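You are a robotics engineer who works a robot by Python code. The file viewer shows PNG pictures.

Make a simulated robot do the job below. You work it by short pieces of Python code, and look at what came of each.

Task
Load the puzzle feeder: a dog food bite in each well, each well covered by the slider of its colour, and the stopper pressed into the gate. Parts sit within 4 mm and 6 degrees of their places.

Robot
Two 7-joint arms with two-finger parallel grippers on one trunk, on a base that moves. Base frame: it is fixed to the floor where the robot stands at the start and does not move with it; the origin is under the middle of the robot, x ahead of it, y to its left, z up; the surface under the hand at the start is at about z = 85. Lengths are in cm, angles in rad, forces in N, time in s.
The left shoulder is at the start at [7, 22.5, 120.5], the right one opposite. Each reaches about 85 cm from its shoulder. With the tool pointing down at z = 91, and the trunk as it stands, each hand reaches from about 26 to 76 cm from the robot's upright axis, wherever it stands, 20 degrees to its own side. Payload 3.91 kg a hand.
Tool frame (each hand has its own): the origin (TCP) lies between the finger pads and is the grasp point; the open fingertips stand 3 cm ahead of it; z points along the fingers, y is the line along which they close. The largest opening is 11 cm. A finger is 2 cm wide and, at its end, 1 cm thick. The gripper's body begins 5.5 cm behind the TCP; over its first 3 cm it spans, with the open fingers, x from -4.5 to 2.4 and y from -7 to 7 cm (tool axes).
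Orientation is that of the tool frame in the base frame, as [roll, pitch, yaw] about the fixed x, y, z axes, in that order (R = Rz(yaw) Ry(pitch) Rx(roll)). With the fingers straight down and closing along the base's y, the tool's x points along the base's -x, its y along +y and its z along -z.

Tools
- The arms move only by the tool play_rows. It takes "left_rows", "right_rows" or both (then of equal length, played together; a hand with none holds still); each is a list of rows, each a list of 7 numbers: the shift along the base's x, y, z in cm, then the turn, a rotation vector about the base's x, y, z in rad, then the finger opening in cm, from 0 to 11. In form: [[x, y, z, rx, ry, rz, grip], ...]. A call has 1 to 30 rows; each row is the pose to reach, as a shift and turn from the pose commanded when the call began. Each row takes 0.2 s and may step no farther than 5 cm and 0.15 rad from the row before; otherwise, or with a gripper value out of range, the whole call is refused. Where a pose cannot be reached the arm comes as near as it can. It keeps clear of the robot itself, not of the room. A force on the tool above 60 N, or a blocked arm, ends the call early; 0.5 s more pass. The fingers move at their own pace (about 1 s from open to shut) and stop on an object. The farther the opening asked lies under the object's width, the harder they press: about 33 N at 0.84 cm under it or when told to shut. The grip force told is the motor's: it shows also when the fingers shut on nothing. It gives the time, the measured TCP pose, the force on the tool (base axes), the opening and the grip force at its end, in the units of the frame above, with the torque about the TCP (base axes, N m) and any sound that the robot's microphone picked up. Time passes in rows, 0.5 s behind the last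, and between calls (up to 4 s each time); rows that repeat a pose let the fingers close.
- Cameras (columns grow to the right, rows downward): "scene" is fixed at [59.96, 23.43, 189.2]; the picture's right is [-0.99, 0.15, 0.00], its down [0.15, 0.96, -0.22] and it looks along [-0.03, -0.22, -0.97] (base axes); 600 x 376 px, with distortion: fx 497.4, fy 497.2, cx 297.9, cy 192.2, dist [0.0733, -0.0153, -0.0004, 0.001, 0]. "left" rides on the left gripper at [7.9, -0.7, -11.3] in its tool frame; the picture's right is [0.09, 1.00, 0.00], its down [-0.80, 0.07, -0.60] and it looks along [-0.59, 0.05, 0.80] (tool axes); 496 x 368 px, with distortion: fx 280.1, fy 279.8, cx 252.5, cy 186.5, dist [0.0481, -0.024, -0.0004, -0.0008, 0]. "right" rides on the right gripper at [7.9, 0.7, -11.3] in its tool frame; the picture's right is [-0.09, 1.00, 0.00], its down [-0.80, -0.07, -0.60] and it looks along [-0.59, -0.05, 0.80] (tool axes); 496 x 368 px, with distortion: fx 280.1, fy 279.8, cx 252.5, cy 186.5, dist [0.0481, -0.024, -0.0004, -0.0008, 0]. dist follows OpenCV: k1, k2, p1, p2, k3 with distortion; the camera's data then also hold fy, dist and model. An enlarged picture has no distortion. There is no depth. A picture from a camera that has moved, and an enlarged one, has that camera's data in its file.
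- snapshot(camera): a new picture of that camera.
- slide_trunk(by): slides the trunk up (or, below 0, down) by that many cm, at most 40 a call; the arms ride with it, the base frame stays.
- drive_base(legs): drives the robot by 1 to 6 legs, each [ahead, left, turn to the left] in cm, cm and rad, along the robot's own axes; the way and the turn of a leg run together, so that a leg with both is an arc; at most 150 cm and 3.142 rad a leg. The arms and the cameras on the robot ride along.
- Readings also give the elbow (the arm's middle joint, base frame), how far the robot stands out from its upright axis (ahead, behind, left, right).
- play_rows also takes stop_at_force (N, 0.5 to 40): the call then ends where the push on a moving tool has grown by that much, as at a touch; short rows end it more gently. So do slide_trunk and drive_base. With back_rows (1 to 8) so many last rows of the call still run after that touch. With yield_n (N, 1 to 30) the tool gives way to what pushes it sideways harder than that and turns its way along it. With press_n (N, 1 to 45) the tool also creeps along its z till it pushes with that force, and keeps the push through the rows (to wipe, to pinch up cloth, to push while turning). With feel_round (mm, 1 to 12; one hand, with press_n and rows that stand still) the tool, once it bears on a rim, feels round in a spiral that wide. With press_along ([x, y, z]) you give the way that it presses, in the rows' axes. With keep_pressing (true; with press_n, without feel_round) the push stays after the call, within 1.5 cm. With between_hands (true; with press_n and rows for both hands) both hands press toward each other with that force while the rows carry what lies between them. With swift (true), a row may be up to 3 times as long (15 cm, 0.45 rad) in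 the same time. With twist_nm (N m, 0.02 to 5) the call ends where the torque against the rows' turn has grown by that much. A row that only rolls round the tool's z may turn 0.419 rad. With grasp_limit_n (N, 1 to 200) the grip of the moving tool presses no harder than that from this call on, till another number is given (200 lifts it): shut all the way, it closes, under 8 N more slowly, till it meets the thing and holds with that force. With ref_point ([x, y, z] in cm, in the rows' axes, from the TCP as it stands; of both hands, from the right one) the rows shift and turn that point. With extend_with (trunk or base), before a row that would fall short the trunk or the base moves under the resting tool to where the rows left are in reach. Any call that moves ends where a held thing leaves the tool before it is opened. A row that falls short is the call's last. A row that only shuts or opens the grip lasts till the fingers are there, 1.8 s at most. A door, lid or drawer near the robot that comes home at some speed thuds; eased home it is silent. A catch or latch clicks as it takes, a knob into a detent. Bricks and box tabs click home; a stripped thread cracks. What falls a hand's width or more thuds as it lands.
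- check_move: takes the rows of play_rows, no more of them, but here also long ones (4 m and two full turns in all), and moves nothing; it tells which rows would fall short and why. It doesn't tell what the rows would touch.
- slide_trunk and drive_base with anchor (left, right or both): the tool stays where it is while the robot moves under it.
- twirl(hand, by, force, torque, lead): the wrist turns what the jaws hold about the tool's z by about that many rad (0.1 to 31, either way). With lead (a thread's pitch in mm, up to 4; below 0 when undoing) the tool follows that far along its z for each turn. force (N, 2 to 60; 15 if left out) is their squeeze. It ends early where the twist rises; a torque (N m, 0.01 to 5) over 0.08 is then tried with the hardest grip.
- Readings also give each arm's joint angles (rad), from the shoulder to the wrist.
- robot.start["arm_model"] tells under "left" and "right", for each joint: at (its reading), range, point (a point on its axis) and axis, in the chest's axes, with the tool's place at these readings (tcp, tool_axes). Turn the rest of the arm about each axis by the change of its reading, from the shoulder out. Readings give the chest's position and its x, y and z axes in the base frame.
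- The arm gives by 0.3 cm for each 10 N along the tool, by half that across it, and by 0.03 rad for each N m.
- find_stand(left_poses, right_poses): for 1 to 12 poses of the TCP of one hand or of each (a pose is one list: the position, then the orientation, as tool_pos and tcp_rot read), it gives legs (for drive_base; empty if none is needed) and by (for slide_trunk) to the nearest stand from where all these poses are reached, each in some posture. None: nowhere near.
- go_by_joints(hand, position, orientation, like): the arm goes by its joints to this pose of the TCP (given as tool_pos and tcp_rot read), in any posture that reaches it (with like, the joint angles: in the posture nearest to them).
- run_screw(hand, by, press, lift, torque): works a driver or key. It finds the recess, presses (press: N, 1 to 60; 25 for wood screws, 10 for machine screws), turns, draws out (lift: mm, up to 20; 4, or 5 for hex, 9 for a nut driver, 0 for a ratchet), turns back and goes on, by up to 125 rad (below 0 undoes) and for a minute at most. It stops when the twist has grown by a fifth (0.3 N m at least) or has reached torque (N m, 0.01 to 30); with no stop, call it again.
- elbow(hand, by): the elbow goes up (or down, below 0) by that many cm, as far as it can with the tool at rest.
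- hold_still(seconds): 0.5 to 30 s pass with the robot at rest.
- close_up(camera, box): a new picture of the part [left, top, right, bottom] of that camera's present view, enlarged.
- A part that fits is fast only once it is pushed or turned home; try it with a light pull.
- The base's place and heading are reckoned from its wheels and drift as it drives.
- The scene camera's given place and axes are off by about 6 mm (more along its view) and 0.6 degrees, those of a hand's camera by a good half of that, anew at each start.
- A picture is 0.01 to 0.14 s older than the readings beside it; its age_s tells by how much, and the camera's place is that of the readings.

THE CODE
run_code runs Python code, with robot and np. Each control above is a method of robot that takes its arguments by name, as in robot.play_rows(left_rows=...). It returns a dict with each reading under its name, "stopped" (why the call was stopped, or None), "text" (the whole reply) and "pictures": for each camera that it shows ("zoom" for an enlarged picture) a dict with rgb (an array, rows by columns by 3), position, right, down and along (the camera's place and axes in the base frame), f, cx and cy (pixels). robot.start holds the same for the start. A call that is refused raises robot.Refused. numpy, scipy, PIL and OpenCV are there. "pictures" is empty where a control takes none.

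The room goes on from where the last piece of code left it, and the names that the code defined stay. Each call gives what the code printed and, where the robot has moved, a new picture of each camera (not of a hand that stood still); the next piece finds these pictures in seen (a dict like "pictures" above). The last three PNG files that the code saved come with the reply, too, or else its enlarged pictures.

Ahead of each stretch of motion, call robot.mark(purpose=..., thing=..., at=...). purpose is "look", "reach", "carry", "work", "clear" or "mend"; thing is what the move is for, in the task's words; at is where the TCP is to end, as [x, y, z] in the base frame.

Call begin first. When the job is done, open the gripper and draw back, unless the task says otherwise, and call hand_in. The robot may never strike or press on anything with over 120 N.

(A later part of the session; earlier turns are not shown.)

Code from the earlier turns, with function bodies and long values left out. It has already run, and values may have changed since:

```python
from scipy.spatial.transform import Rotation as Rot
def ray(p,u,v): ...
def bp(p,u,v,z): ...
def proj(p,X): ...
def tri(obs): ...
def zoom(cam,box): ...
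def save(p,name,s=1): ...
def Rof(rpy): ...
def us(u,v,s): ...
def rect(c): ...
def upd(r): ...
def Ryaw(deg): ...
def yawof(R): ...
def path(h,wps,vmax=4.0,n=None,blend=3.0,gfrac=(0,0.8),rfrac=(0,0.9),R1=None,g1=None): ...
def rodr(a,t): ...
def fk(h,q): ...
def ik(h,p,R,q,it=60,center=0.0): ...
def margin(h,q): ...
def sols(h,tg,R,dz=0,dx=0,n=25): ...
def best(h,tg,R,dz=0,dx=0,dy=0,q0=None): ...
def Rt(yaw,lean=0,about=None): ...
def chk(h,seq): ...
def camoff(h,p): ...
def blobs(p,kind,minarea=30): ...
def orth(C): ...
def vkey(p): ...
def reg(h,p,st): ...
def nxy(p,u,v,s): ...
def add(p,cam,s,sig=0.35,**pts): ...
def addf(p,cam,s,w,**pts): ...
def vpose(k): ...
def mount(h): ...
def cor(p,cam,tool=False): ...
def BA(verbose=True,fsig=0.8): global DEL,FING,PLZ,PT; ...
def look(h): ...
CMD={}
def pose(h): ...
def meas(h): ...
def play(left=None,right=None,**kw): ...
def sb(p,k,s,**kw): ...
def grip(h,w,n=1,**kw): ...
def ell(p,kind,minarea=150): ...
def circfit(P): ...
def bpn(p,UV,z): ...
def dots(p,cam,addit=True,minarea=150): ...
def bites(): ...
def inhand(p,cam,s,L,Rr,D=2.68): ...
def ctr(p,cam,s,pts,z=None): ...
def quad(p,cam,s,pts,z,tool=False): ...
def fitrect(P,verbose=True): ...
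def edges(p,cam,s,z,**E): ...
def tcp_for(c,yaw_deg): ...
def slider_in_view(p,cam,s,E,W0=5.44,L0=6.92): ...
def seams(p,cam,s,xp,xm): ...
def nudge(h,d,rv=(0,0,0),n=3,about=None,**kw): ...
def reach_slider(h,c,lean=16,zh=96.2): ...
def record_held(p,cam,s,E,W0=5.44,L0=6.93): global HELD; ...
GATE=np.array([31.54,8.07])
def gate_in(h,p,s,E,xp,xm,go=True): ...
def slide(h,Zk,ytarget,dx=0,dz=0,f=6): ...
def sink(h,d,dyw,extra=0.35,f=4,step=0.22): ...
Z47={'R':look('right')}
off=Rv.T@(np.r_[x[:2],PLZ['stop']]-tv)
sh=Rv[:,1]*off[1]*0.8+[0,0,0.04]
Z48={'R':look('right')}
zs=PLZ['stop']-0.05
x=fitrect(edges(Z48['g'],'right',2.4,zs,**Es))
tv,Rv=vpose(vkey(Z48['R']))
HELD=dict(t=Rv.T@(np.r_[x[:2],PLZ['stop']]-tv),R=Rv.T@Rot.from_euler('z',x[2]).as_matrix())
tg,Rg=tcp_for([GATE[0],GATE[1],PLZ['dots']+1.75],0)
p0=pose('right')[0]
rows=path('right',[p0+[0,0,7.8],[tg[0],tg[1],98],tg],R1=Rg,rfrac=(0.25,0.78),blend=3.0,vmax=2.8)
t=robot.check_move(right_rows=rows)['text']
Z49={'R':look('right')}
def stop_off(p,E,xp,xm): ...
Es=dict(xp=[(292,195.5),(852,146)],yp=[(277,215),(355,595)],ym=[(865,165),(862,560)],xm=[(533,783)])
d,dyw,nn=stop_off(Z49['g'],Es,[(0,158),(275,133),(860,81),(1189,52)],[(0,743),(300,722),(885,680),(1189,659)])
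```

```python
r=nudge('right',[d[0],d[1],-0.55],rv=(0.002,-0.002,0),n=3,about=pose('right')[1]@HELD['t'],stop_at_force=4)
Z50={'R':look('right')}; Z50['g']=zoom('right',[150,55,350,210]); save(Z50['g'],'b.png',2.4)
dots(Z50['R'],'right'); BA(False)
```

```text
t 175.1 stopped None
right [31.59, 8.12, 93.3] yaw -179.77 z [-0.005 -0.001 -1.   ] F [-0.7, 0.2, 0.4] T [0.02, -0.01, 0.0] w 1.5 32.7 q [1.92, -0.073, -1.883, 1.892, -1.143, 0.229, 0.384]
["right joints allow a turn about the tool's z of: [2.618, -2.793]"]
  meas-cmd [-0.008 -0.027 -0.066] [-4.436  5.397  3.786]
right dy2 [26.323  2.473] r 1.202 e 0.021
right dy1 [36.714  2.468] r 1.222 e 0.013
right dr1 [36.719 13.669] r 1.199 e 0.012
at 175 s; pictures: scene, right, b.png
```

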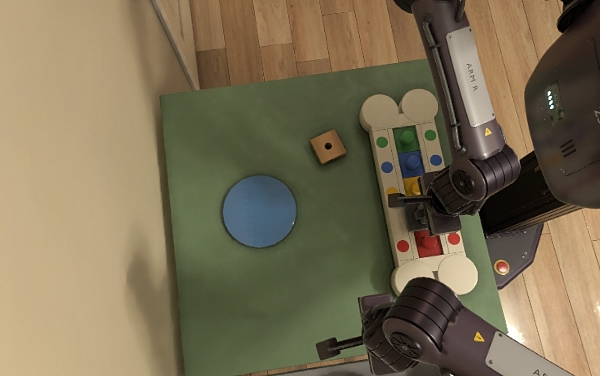

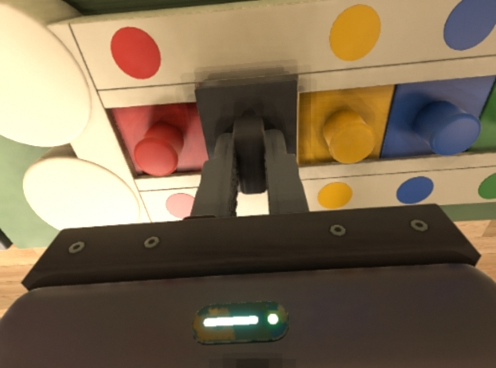

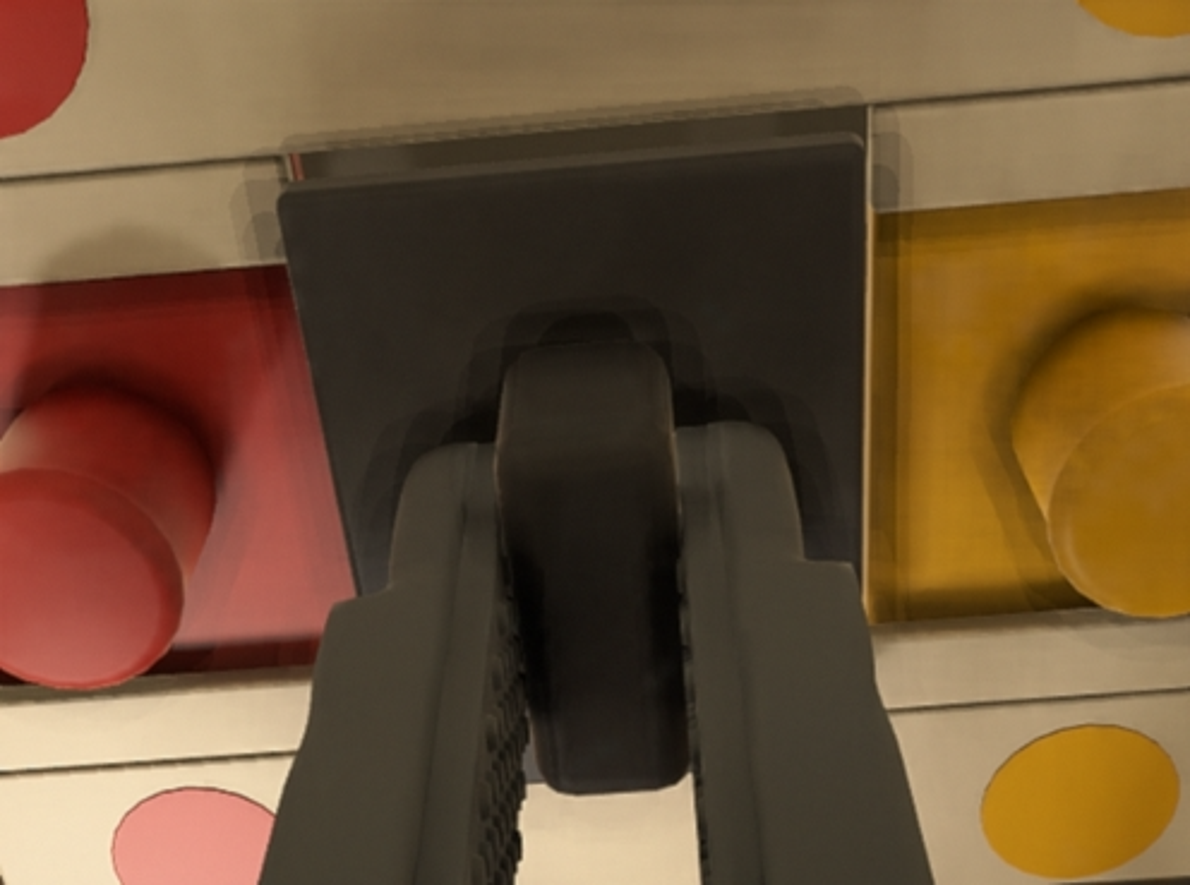

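```python
d,dyw,nn=stop_off(Z50['g'],Es,[(0,180),(280,155),(880,104),(1189,76)],[(0,773),(295,751),(895,710),(1189,690)])
assert np.abs(d[:2]).max()<0.15
z0=vpose(vkey(Z50['R']))[0][2]
r=sink('right',d,0,extra=0.3,f=6,step=0.18)
Z51={'R':look('right')}; Z51['g']=zoom('right',[150,55,350,210]); save(Z51['g'],'b.png',2.4)
dots(Z51['R'],'right'); BA(False); tv,Rv=vpose(vkey(Z51['R'])); print(tv,tv[2]-z0,tv+Rv@HELD['t'])
```

```text
size scale 1.0040848478507254 dz 0.060825076520292454 L/W 1.2815886235080858
rect c [-0.006  0.004] yaw -0.08 L 6.950 W 5.423 maxres 0.004
  world [31.586  8.108 90.051] yaw 0.18 normal [0.003 0.003 1.   ]
rect c [0.026 0.001] yaw -0.08 L 6.922 W 5.401 maxres 0.003
  world [31.619  8.106 90.112] yaw 0.18 normal [0.003 0.003 1.   ]
seams x 35.119 27.993 mid 31.556 width 7.127 yaw 0.01 -0.06
offset [-0.038 -0.048 -1.656] dyaw -0.20419786343597507 normal [0.003 0.003 1.   ] socket [31.568  8.047 87.833] 8.058758355496298
t 178.2 stopped stopped in row 12 (right hand): the force on the tool changed by as much as was asked; the commanded pose now lies on the row's line, as far along as the tool got
right [31.5, 8.11, 91.69] yaw -179.66 z [-0.001 -0.001 -1.   ] F [0.6, -0.4, -0.7] T [0.06, -0.05, -0.04] w 1.5 32.4 q [1.888, -0.084, -1.915, 1.883, -1.124, 0.188, 0.38]
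["right joints allow a turn about the tool's z of: [2.618, -2.793]", 'heard: snap', "stopped in row 12 (right hand): the force on the tool changed by as much as was asked; the commanded pose now lies on the row's line, as far along as the tool got"]
right dy1 [36.735  2.509] r 1.231 e 0.012
right dr1 [36.729 13.752] r 1.209 e 0.012
[31.582  8.064 91.669] -1.653269739092849 [31.546  8.055 88.398]
at 178 s; pictures: scene, right, b.png
```

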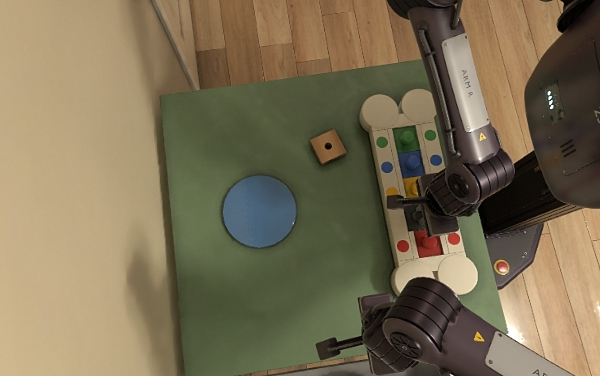

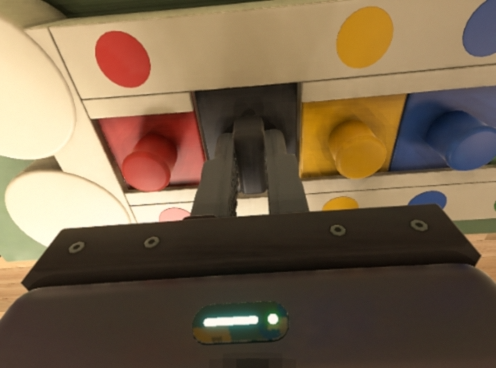

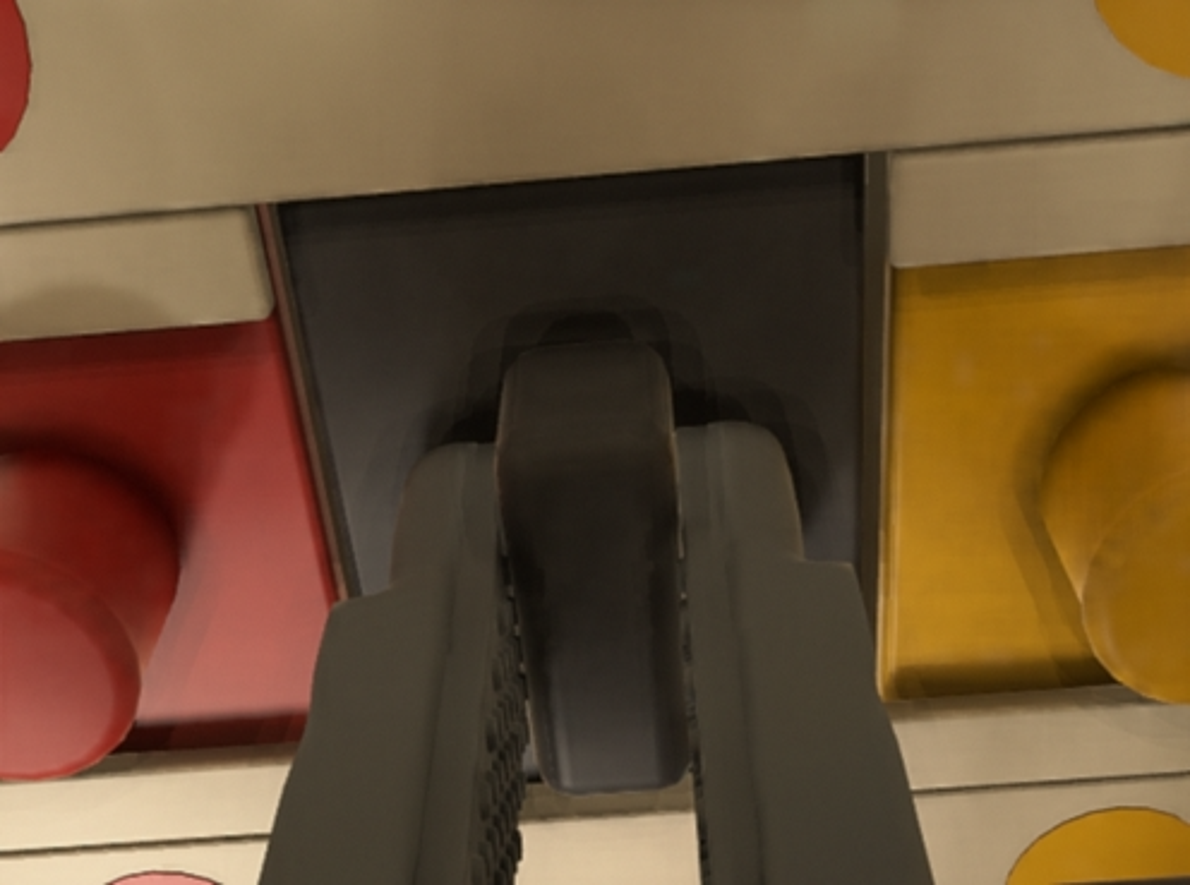

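```python
robot.mark(purpose='work',thing='press the stopper into the gate',at=[31.58,8.06,91.6])
r=play(right=[[0,0,-0.12*k,0,0,0,0] for k in range(1,8)],stop_at_force=16)
Z52={'R':look('right')}; Z52['g']=zoom('right',[150,55,350,210]); save(Z52['g'],'b.png',2.4)
dots(Z52['R'],'right'); BA(False); tv,Rv=vpose(vkey(Z52['R'])); print(tv,tv+Rv@HELD['t'])
print(r['text'])
```

```text
t 179.9 stopped stopped in row 6 (right hand): the force on the tool changed by as much as was asked; the commanded pose now lies on the row's line, as far along as the tool got
right [31.5, 8.11, 91.68] yaw -179.77 z [-0.003  0.001 -1.   ] F [0.5, -0.6, 2.4] T [0.03, 0.0, 0.03] w 1.5 32.7 q [1.887, -0.084, -1.913, 1.881, -1.126, 0.188, 0.38]
["right joints allow a turn about the tool's z of: [2.618, -2.793]", "stopped in row 6 (right hand): the force on the tool changed by as much as was asked; the commanded pose now lies on the row's line, as far along as the tool got"]
right dy1 [36.726  2.514] r 1.231 e 0.011
right dr1 [36.725 13.752] r 1.208 e 0.013
[31.582  8.066 91.673] [31.544  8.059 88.402]
t: 179.9
left_tool_pos: [47.78, 27.99, 103.87]
left_tcp_rot: [3.14, 0.0, 0.002]
left_ft_force: [-0.2, 0.0, -0.5]
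left_torque: [-0.03, -0.02, -0.02]
left_grip_width: 3.11
left_grip_force: 0.0
left_joint angles: [2.276, 0.862, -2.211, 1.808, -1.395, 0.403, -0.731]
left_elbow: [23.75, 44.17, 133.8]
right_tool_pos: [31.5, 8.11, 91.68]
right_tcp_rot: [-3.141, 0.003, 0.004]
right_ft_force: [0.5, -0.6, 2.4]
right_torque: [0.03, 0.0, 0.03]
right_grip_width: 1.5
right_grip_force: 32.7
right_joint angles: [1.887, -0.084, -1.913, 1.881, -1.126, 0.188, 0.38]
right_elbow: [35.73, -17.96, 129.48]
right joints allow a turn about the tool's z of: [2.618, -2.793]
trunk travel left (down, up): [-70.8, 23.2]
robot x, y, heading: [-0.31, 0.0, -0.002]
stands out: [58.2, 26.5, 52.4, 28.3]
chest position: [0.52, 0.11, 121.2]
chest axes: [[1.0, 0.0, -0.0038], [0.0, 1.0, -0.0015], [0.0038, 0.0015, 1.0]]
stopped in row 6 (right hand): the force on the tool changed by as much as was asked; the commanded pose now lies on the row's line, as far along as the tool got
at 180 s; pictures: scene, b.png
```

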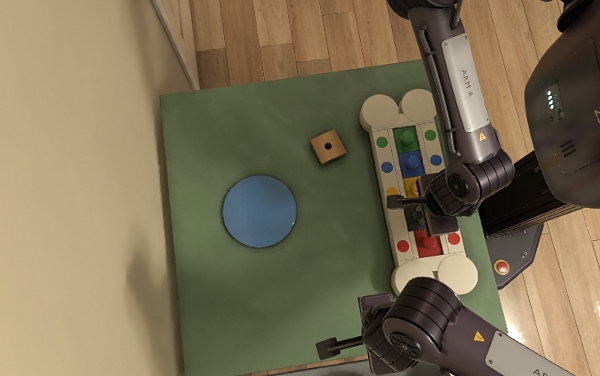

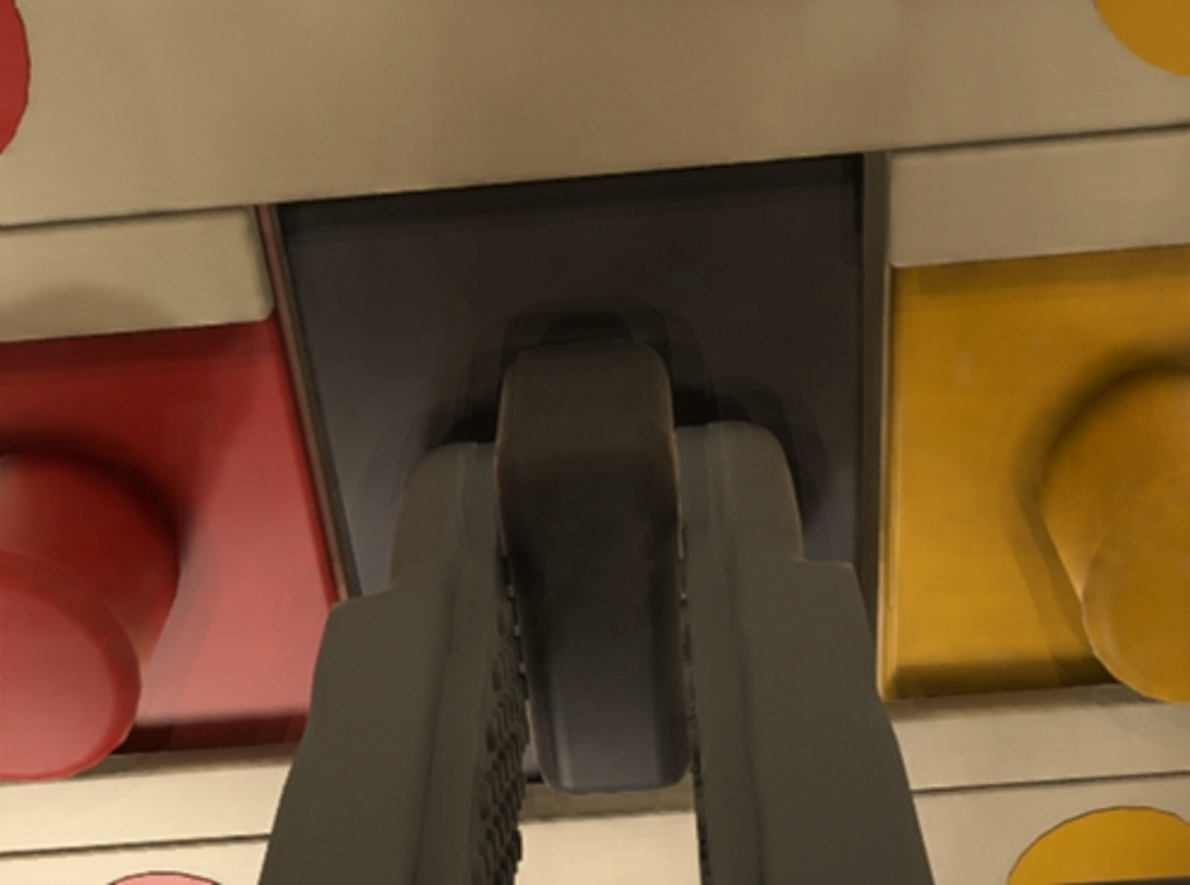

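```python
robot.mark(purpose='work',thing='try the stopper with a light pull',at=[31.58,8.06,91.8])
r=play(right=[[0,0,0.09,0,0,0,0],[0,0,0.18,0,0,0,0],[0,0,0.18,0,0,0,0],[0,0,0.18,0,0,0,0]])
print([l for l in r['text'].split('\n') if 'force' in l or 'heard' in l])
Z53={'R':look('right')}; Z53['g']=zoom('right',[150,55,350,210]); save(Z53['g'],'b.png',2.4)
dots(Z53['R'],'right'); BA(False); tv,Rv=vpose(vkey(Z53['R'])); print(tv,tv+Rv@HELD['t'])
```

```text
t 180.8 stopped None
right [31.5, 8.11, 91.69] yaw -179.77 z [-0.003  0.001 -1.   ] F [0.7, -0.6, -5.6] T [0.04, -0.03, 0.02] w 1.5 32.9 q [1.887, -0.084, -1.913, 1.885, -1.127, 0.187, 0.382]
["right joints allow a turn about the tool's z of: [2.618, -2.793]"]
  meas-cmd [ 0.    0.   -0.17] [0. 0. 0.]
['left_ft_force: [1.0, 0.9, -0.3]', 'left_mean force: [-0.31, 0.58, -0.24]', 'left_grip_force: 0.0', 'right_ft_force: [0.7, -0.6, -5.6]', 'right_mean force: [0.12, 0.17, -4.2]', 'right_grip_force: 32.9']
right dy1 [36.727  2.512] r 1.231 e 0.012
right dr1 [36.726 13.755] r 1.211 e 0.013
[31.581  8.068 91.675] [31.542  8.062 88.404]
at 181 s; pictures: scene, b.png
```

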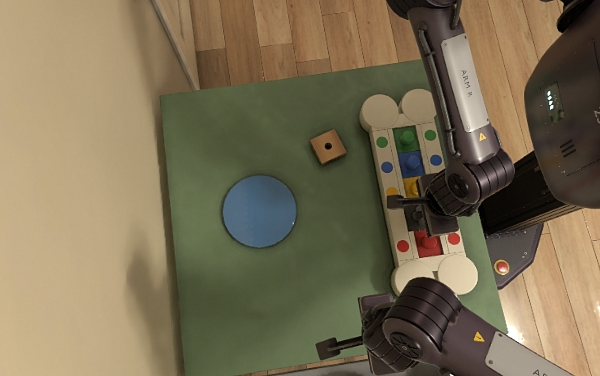

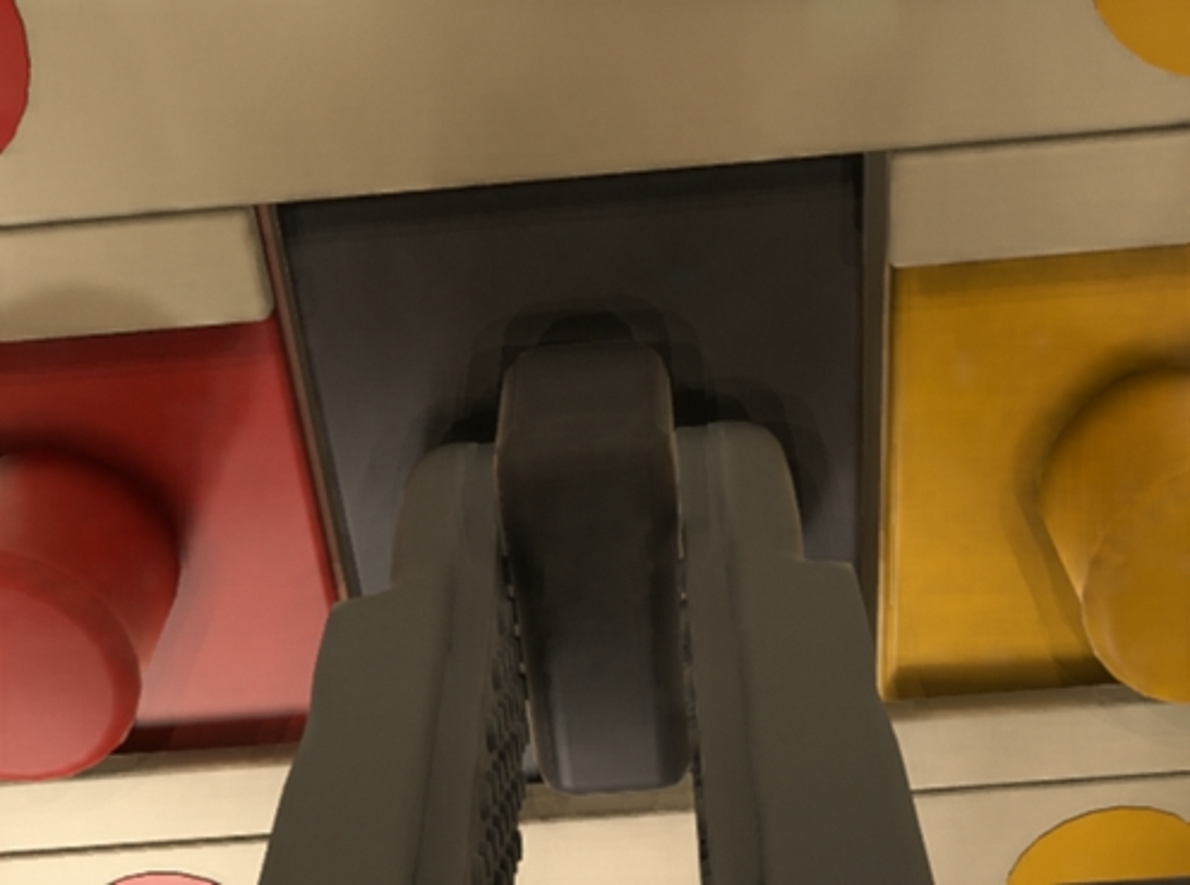

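```python
robot.mark(purpose='clear',thing='stopper',at=[44,-20,105])
r=grip('right',2.9)
p0=pose('right')[0]
r=play(right=path('right',[p0+[0,0,8],[44,-20,105]],g1=8.0,gfrac=(0.4,0.9),blend=3.5,vmax=3.6))
F={'a':zoom('scene',[365,118,460,200]),'b':zoom('scene',[378,185,475,265])}
save(F['a'],'a.png',2); save(F['b'],'b.png',2)
dots(F['a'],'scene',False); dots(F['b'],'scene',False)
```

```text
t 182.0 stopped None
right [31.48, 8.15, 91.74] yaw -179.77 z [-0.003 -0.001 -1.   ] F [-0.1, -1.2, 0.3] T [-0.01, -0.02, 0.03] w 2.89 0.0 q [1.887, -0.084, -1.911, 1.881, -1.127, 0.19, 0.38]
["right joints allow a turn about the tool's z of: [2.618, -2.793]"]
  meas-cmd [-0.02  0.04 -0.12] [-1.185 -0.005  0.004]
t 186.1 stopped None
right [44.04, -19.99, 105.04] yaw 180.00 z [ 0.    -0.001 -1.   ] F [0.4, 0.0, 0.9] T [0.02, 0.0, 0.01] w 8.0 0.1 q [2.335, 0.75, -2.166, 1.998, -1.316, 0.468, -0.428]
["right joints allow a turn about the tool's z of: [3.316, -2.618]"]
  meas-cmd [0.04 0.01 0.04] [-1.179 -3.002 -3.998]
scene dg1 [36.764 -8.757] r 1.182 e 0.012
scene dg2 [26.358 -8.754] r 1.188 e 0.013
scene db1 [36.764 -3.15 ] r 1.196 e 0.013
scene db2 [26.359 -3.149] r 1.199 e 0.013
scene dy1 [36.768  2.46 ] r 1.228 e 0.011
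scene dy2 [26.366  2.455] r 1.228 e 0.013
scene dy1 [36.764  2.443] r 1.226 e 0.014
scene dr1 [36.759 13.66 ] r 1.219 e 0.012
scene dr2 [26.356 13.657] r 1.224 e 0.012
at 186 s; pictures: scene, right, a.png, b.png
```

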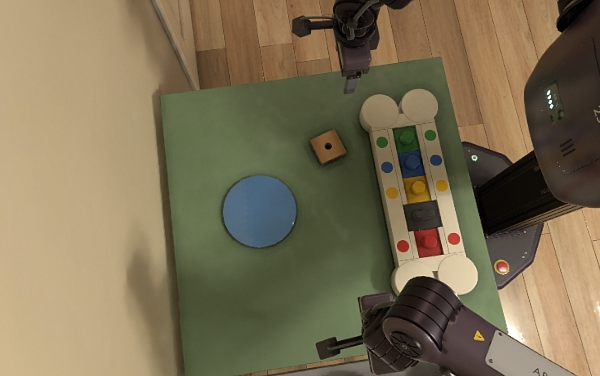

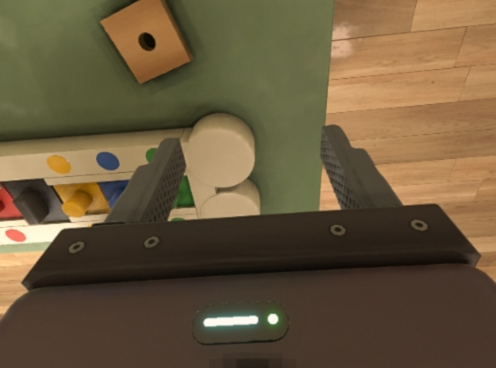

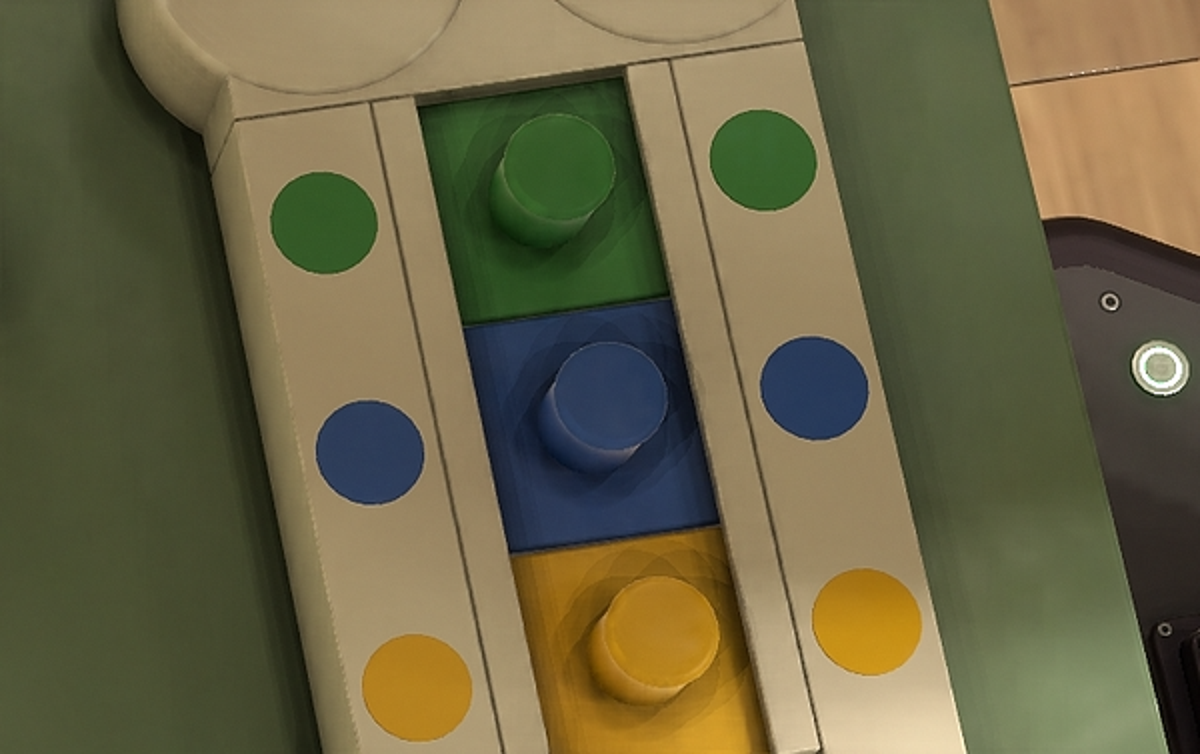

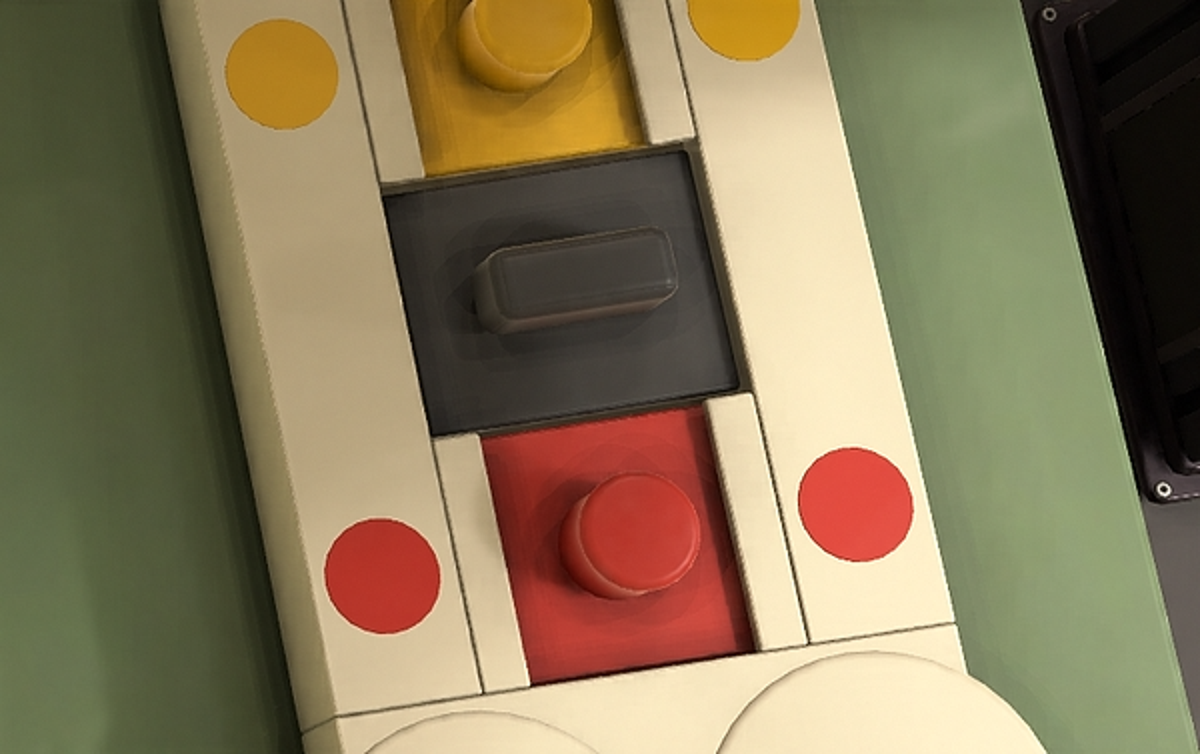

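```python
zk=88.41+(PLZ['knob']-PLZ['slider'])-0.05
for n,k,uv,dn in (('green','a',(559,167),'dg'),('blue','a',(610,395),'db'),('yellow','a',(662,631),'dy'),('red','b',(639,531),'dr')):
    c=bp(cor(F[k],'scene'),*us(*uv,2),zk); w=(PT[dn+'1']+PT[dn+'2'])/2; print(n,'offset mm',np.round((c-w)[:2]*10,1))
q=cor(F['a'],'scene')
for a,b in (((465,325),(669,297)),((511,553),(720,525))):
    A,Bq=bp(q,*us(*a,2),88.4),bp(q,*us(*b,2),88.4); print('edge yaw',np.degrees(np.arctan2(*(A-Bq)[[1,0]])))
q=cor(F['b'],'scene')
for a,b in (((427,177),(645,144)),((483,437),(705,407))):
    A,Bq=bp(q,*us(*a,2),88.4),bp(q,*us(*b,2),88.4); print('edge yaw',np.degrees(np.arctan2(*(A-Bq)[[1,0]])))
x=fitrect(edges(F['b'],'scene',2,88.36,xp=[(386,205),(430,428)],xm=[(689,160),(738,382)],ym=[(392,196),(680,151)],yp=[(440,435),(730,391)])); print('stopper offset mm',np.round((x[:2]-PT['sock'][:2])*10,1))
```

```text
green offset mm [ 0.1 -0.1]
blue offset mm [-0.4 -0.9]
yellow offset mm [-0.8 -1.2]
red offset mm [-0.   0.3]
edge yaw -0.361745483422515
edge yaw -0.6600083636304442
edge yaw 0.21567160776024982
edge yaw -0.8166200689220999
rect c [31.522  8.076] yaw 0.12 L 6.837 W 5.393 maxres 0.022
stopper offset mm [-0.4  0.2]
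at 186 s; pictures: none, as the robot has not moved
```

Request:
hand_in()

```text
Handed in.
```

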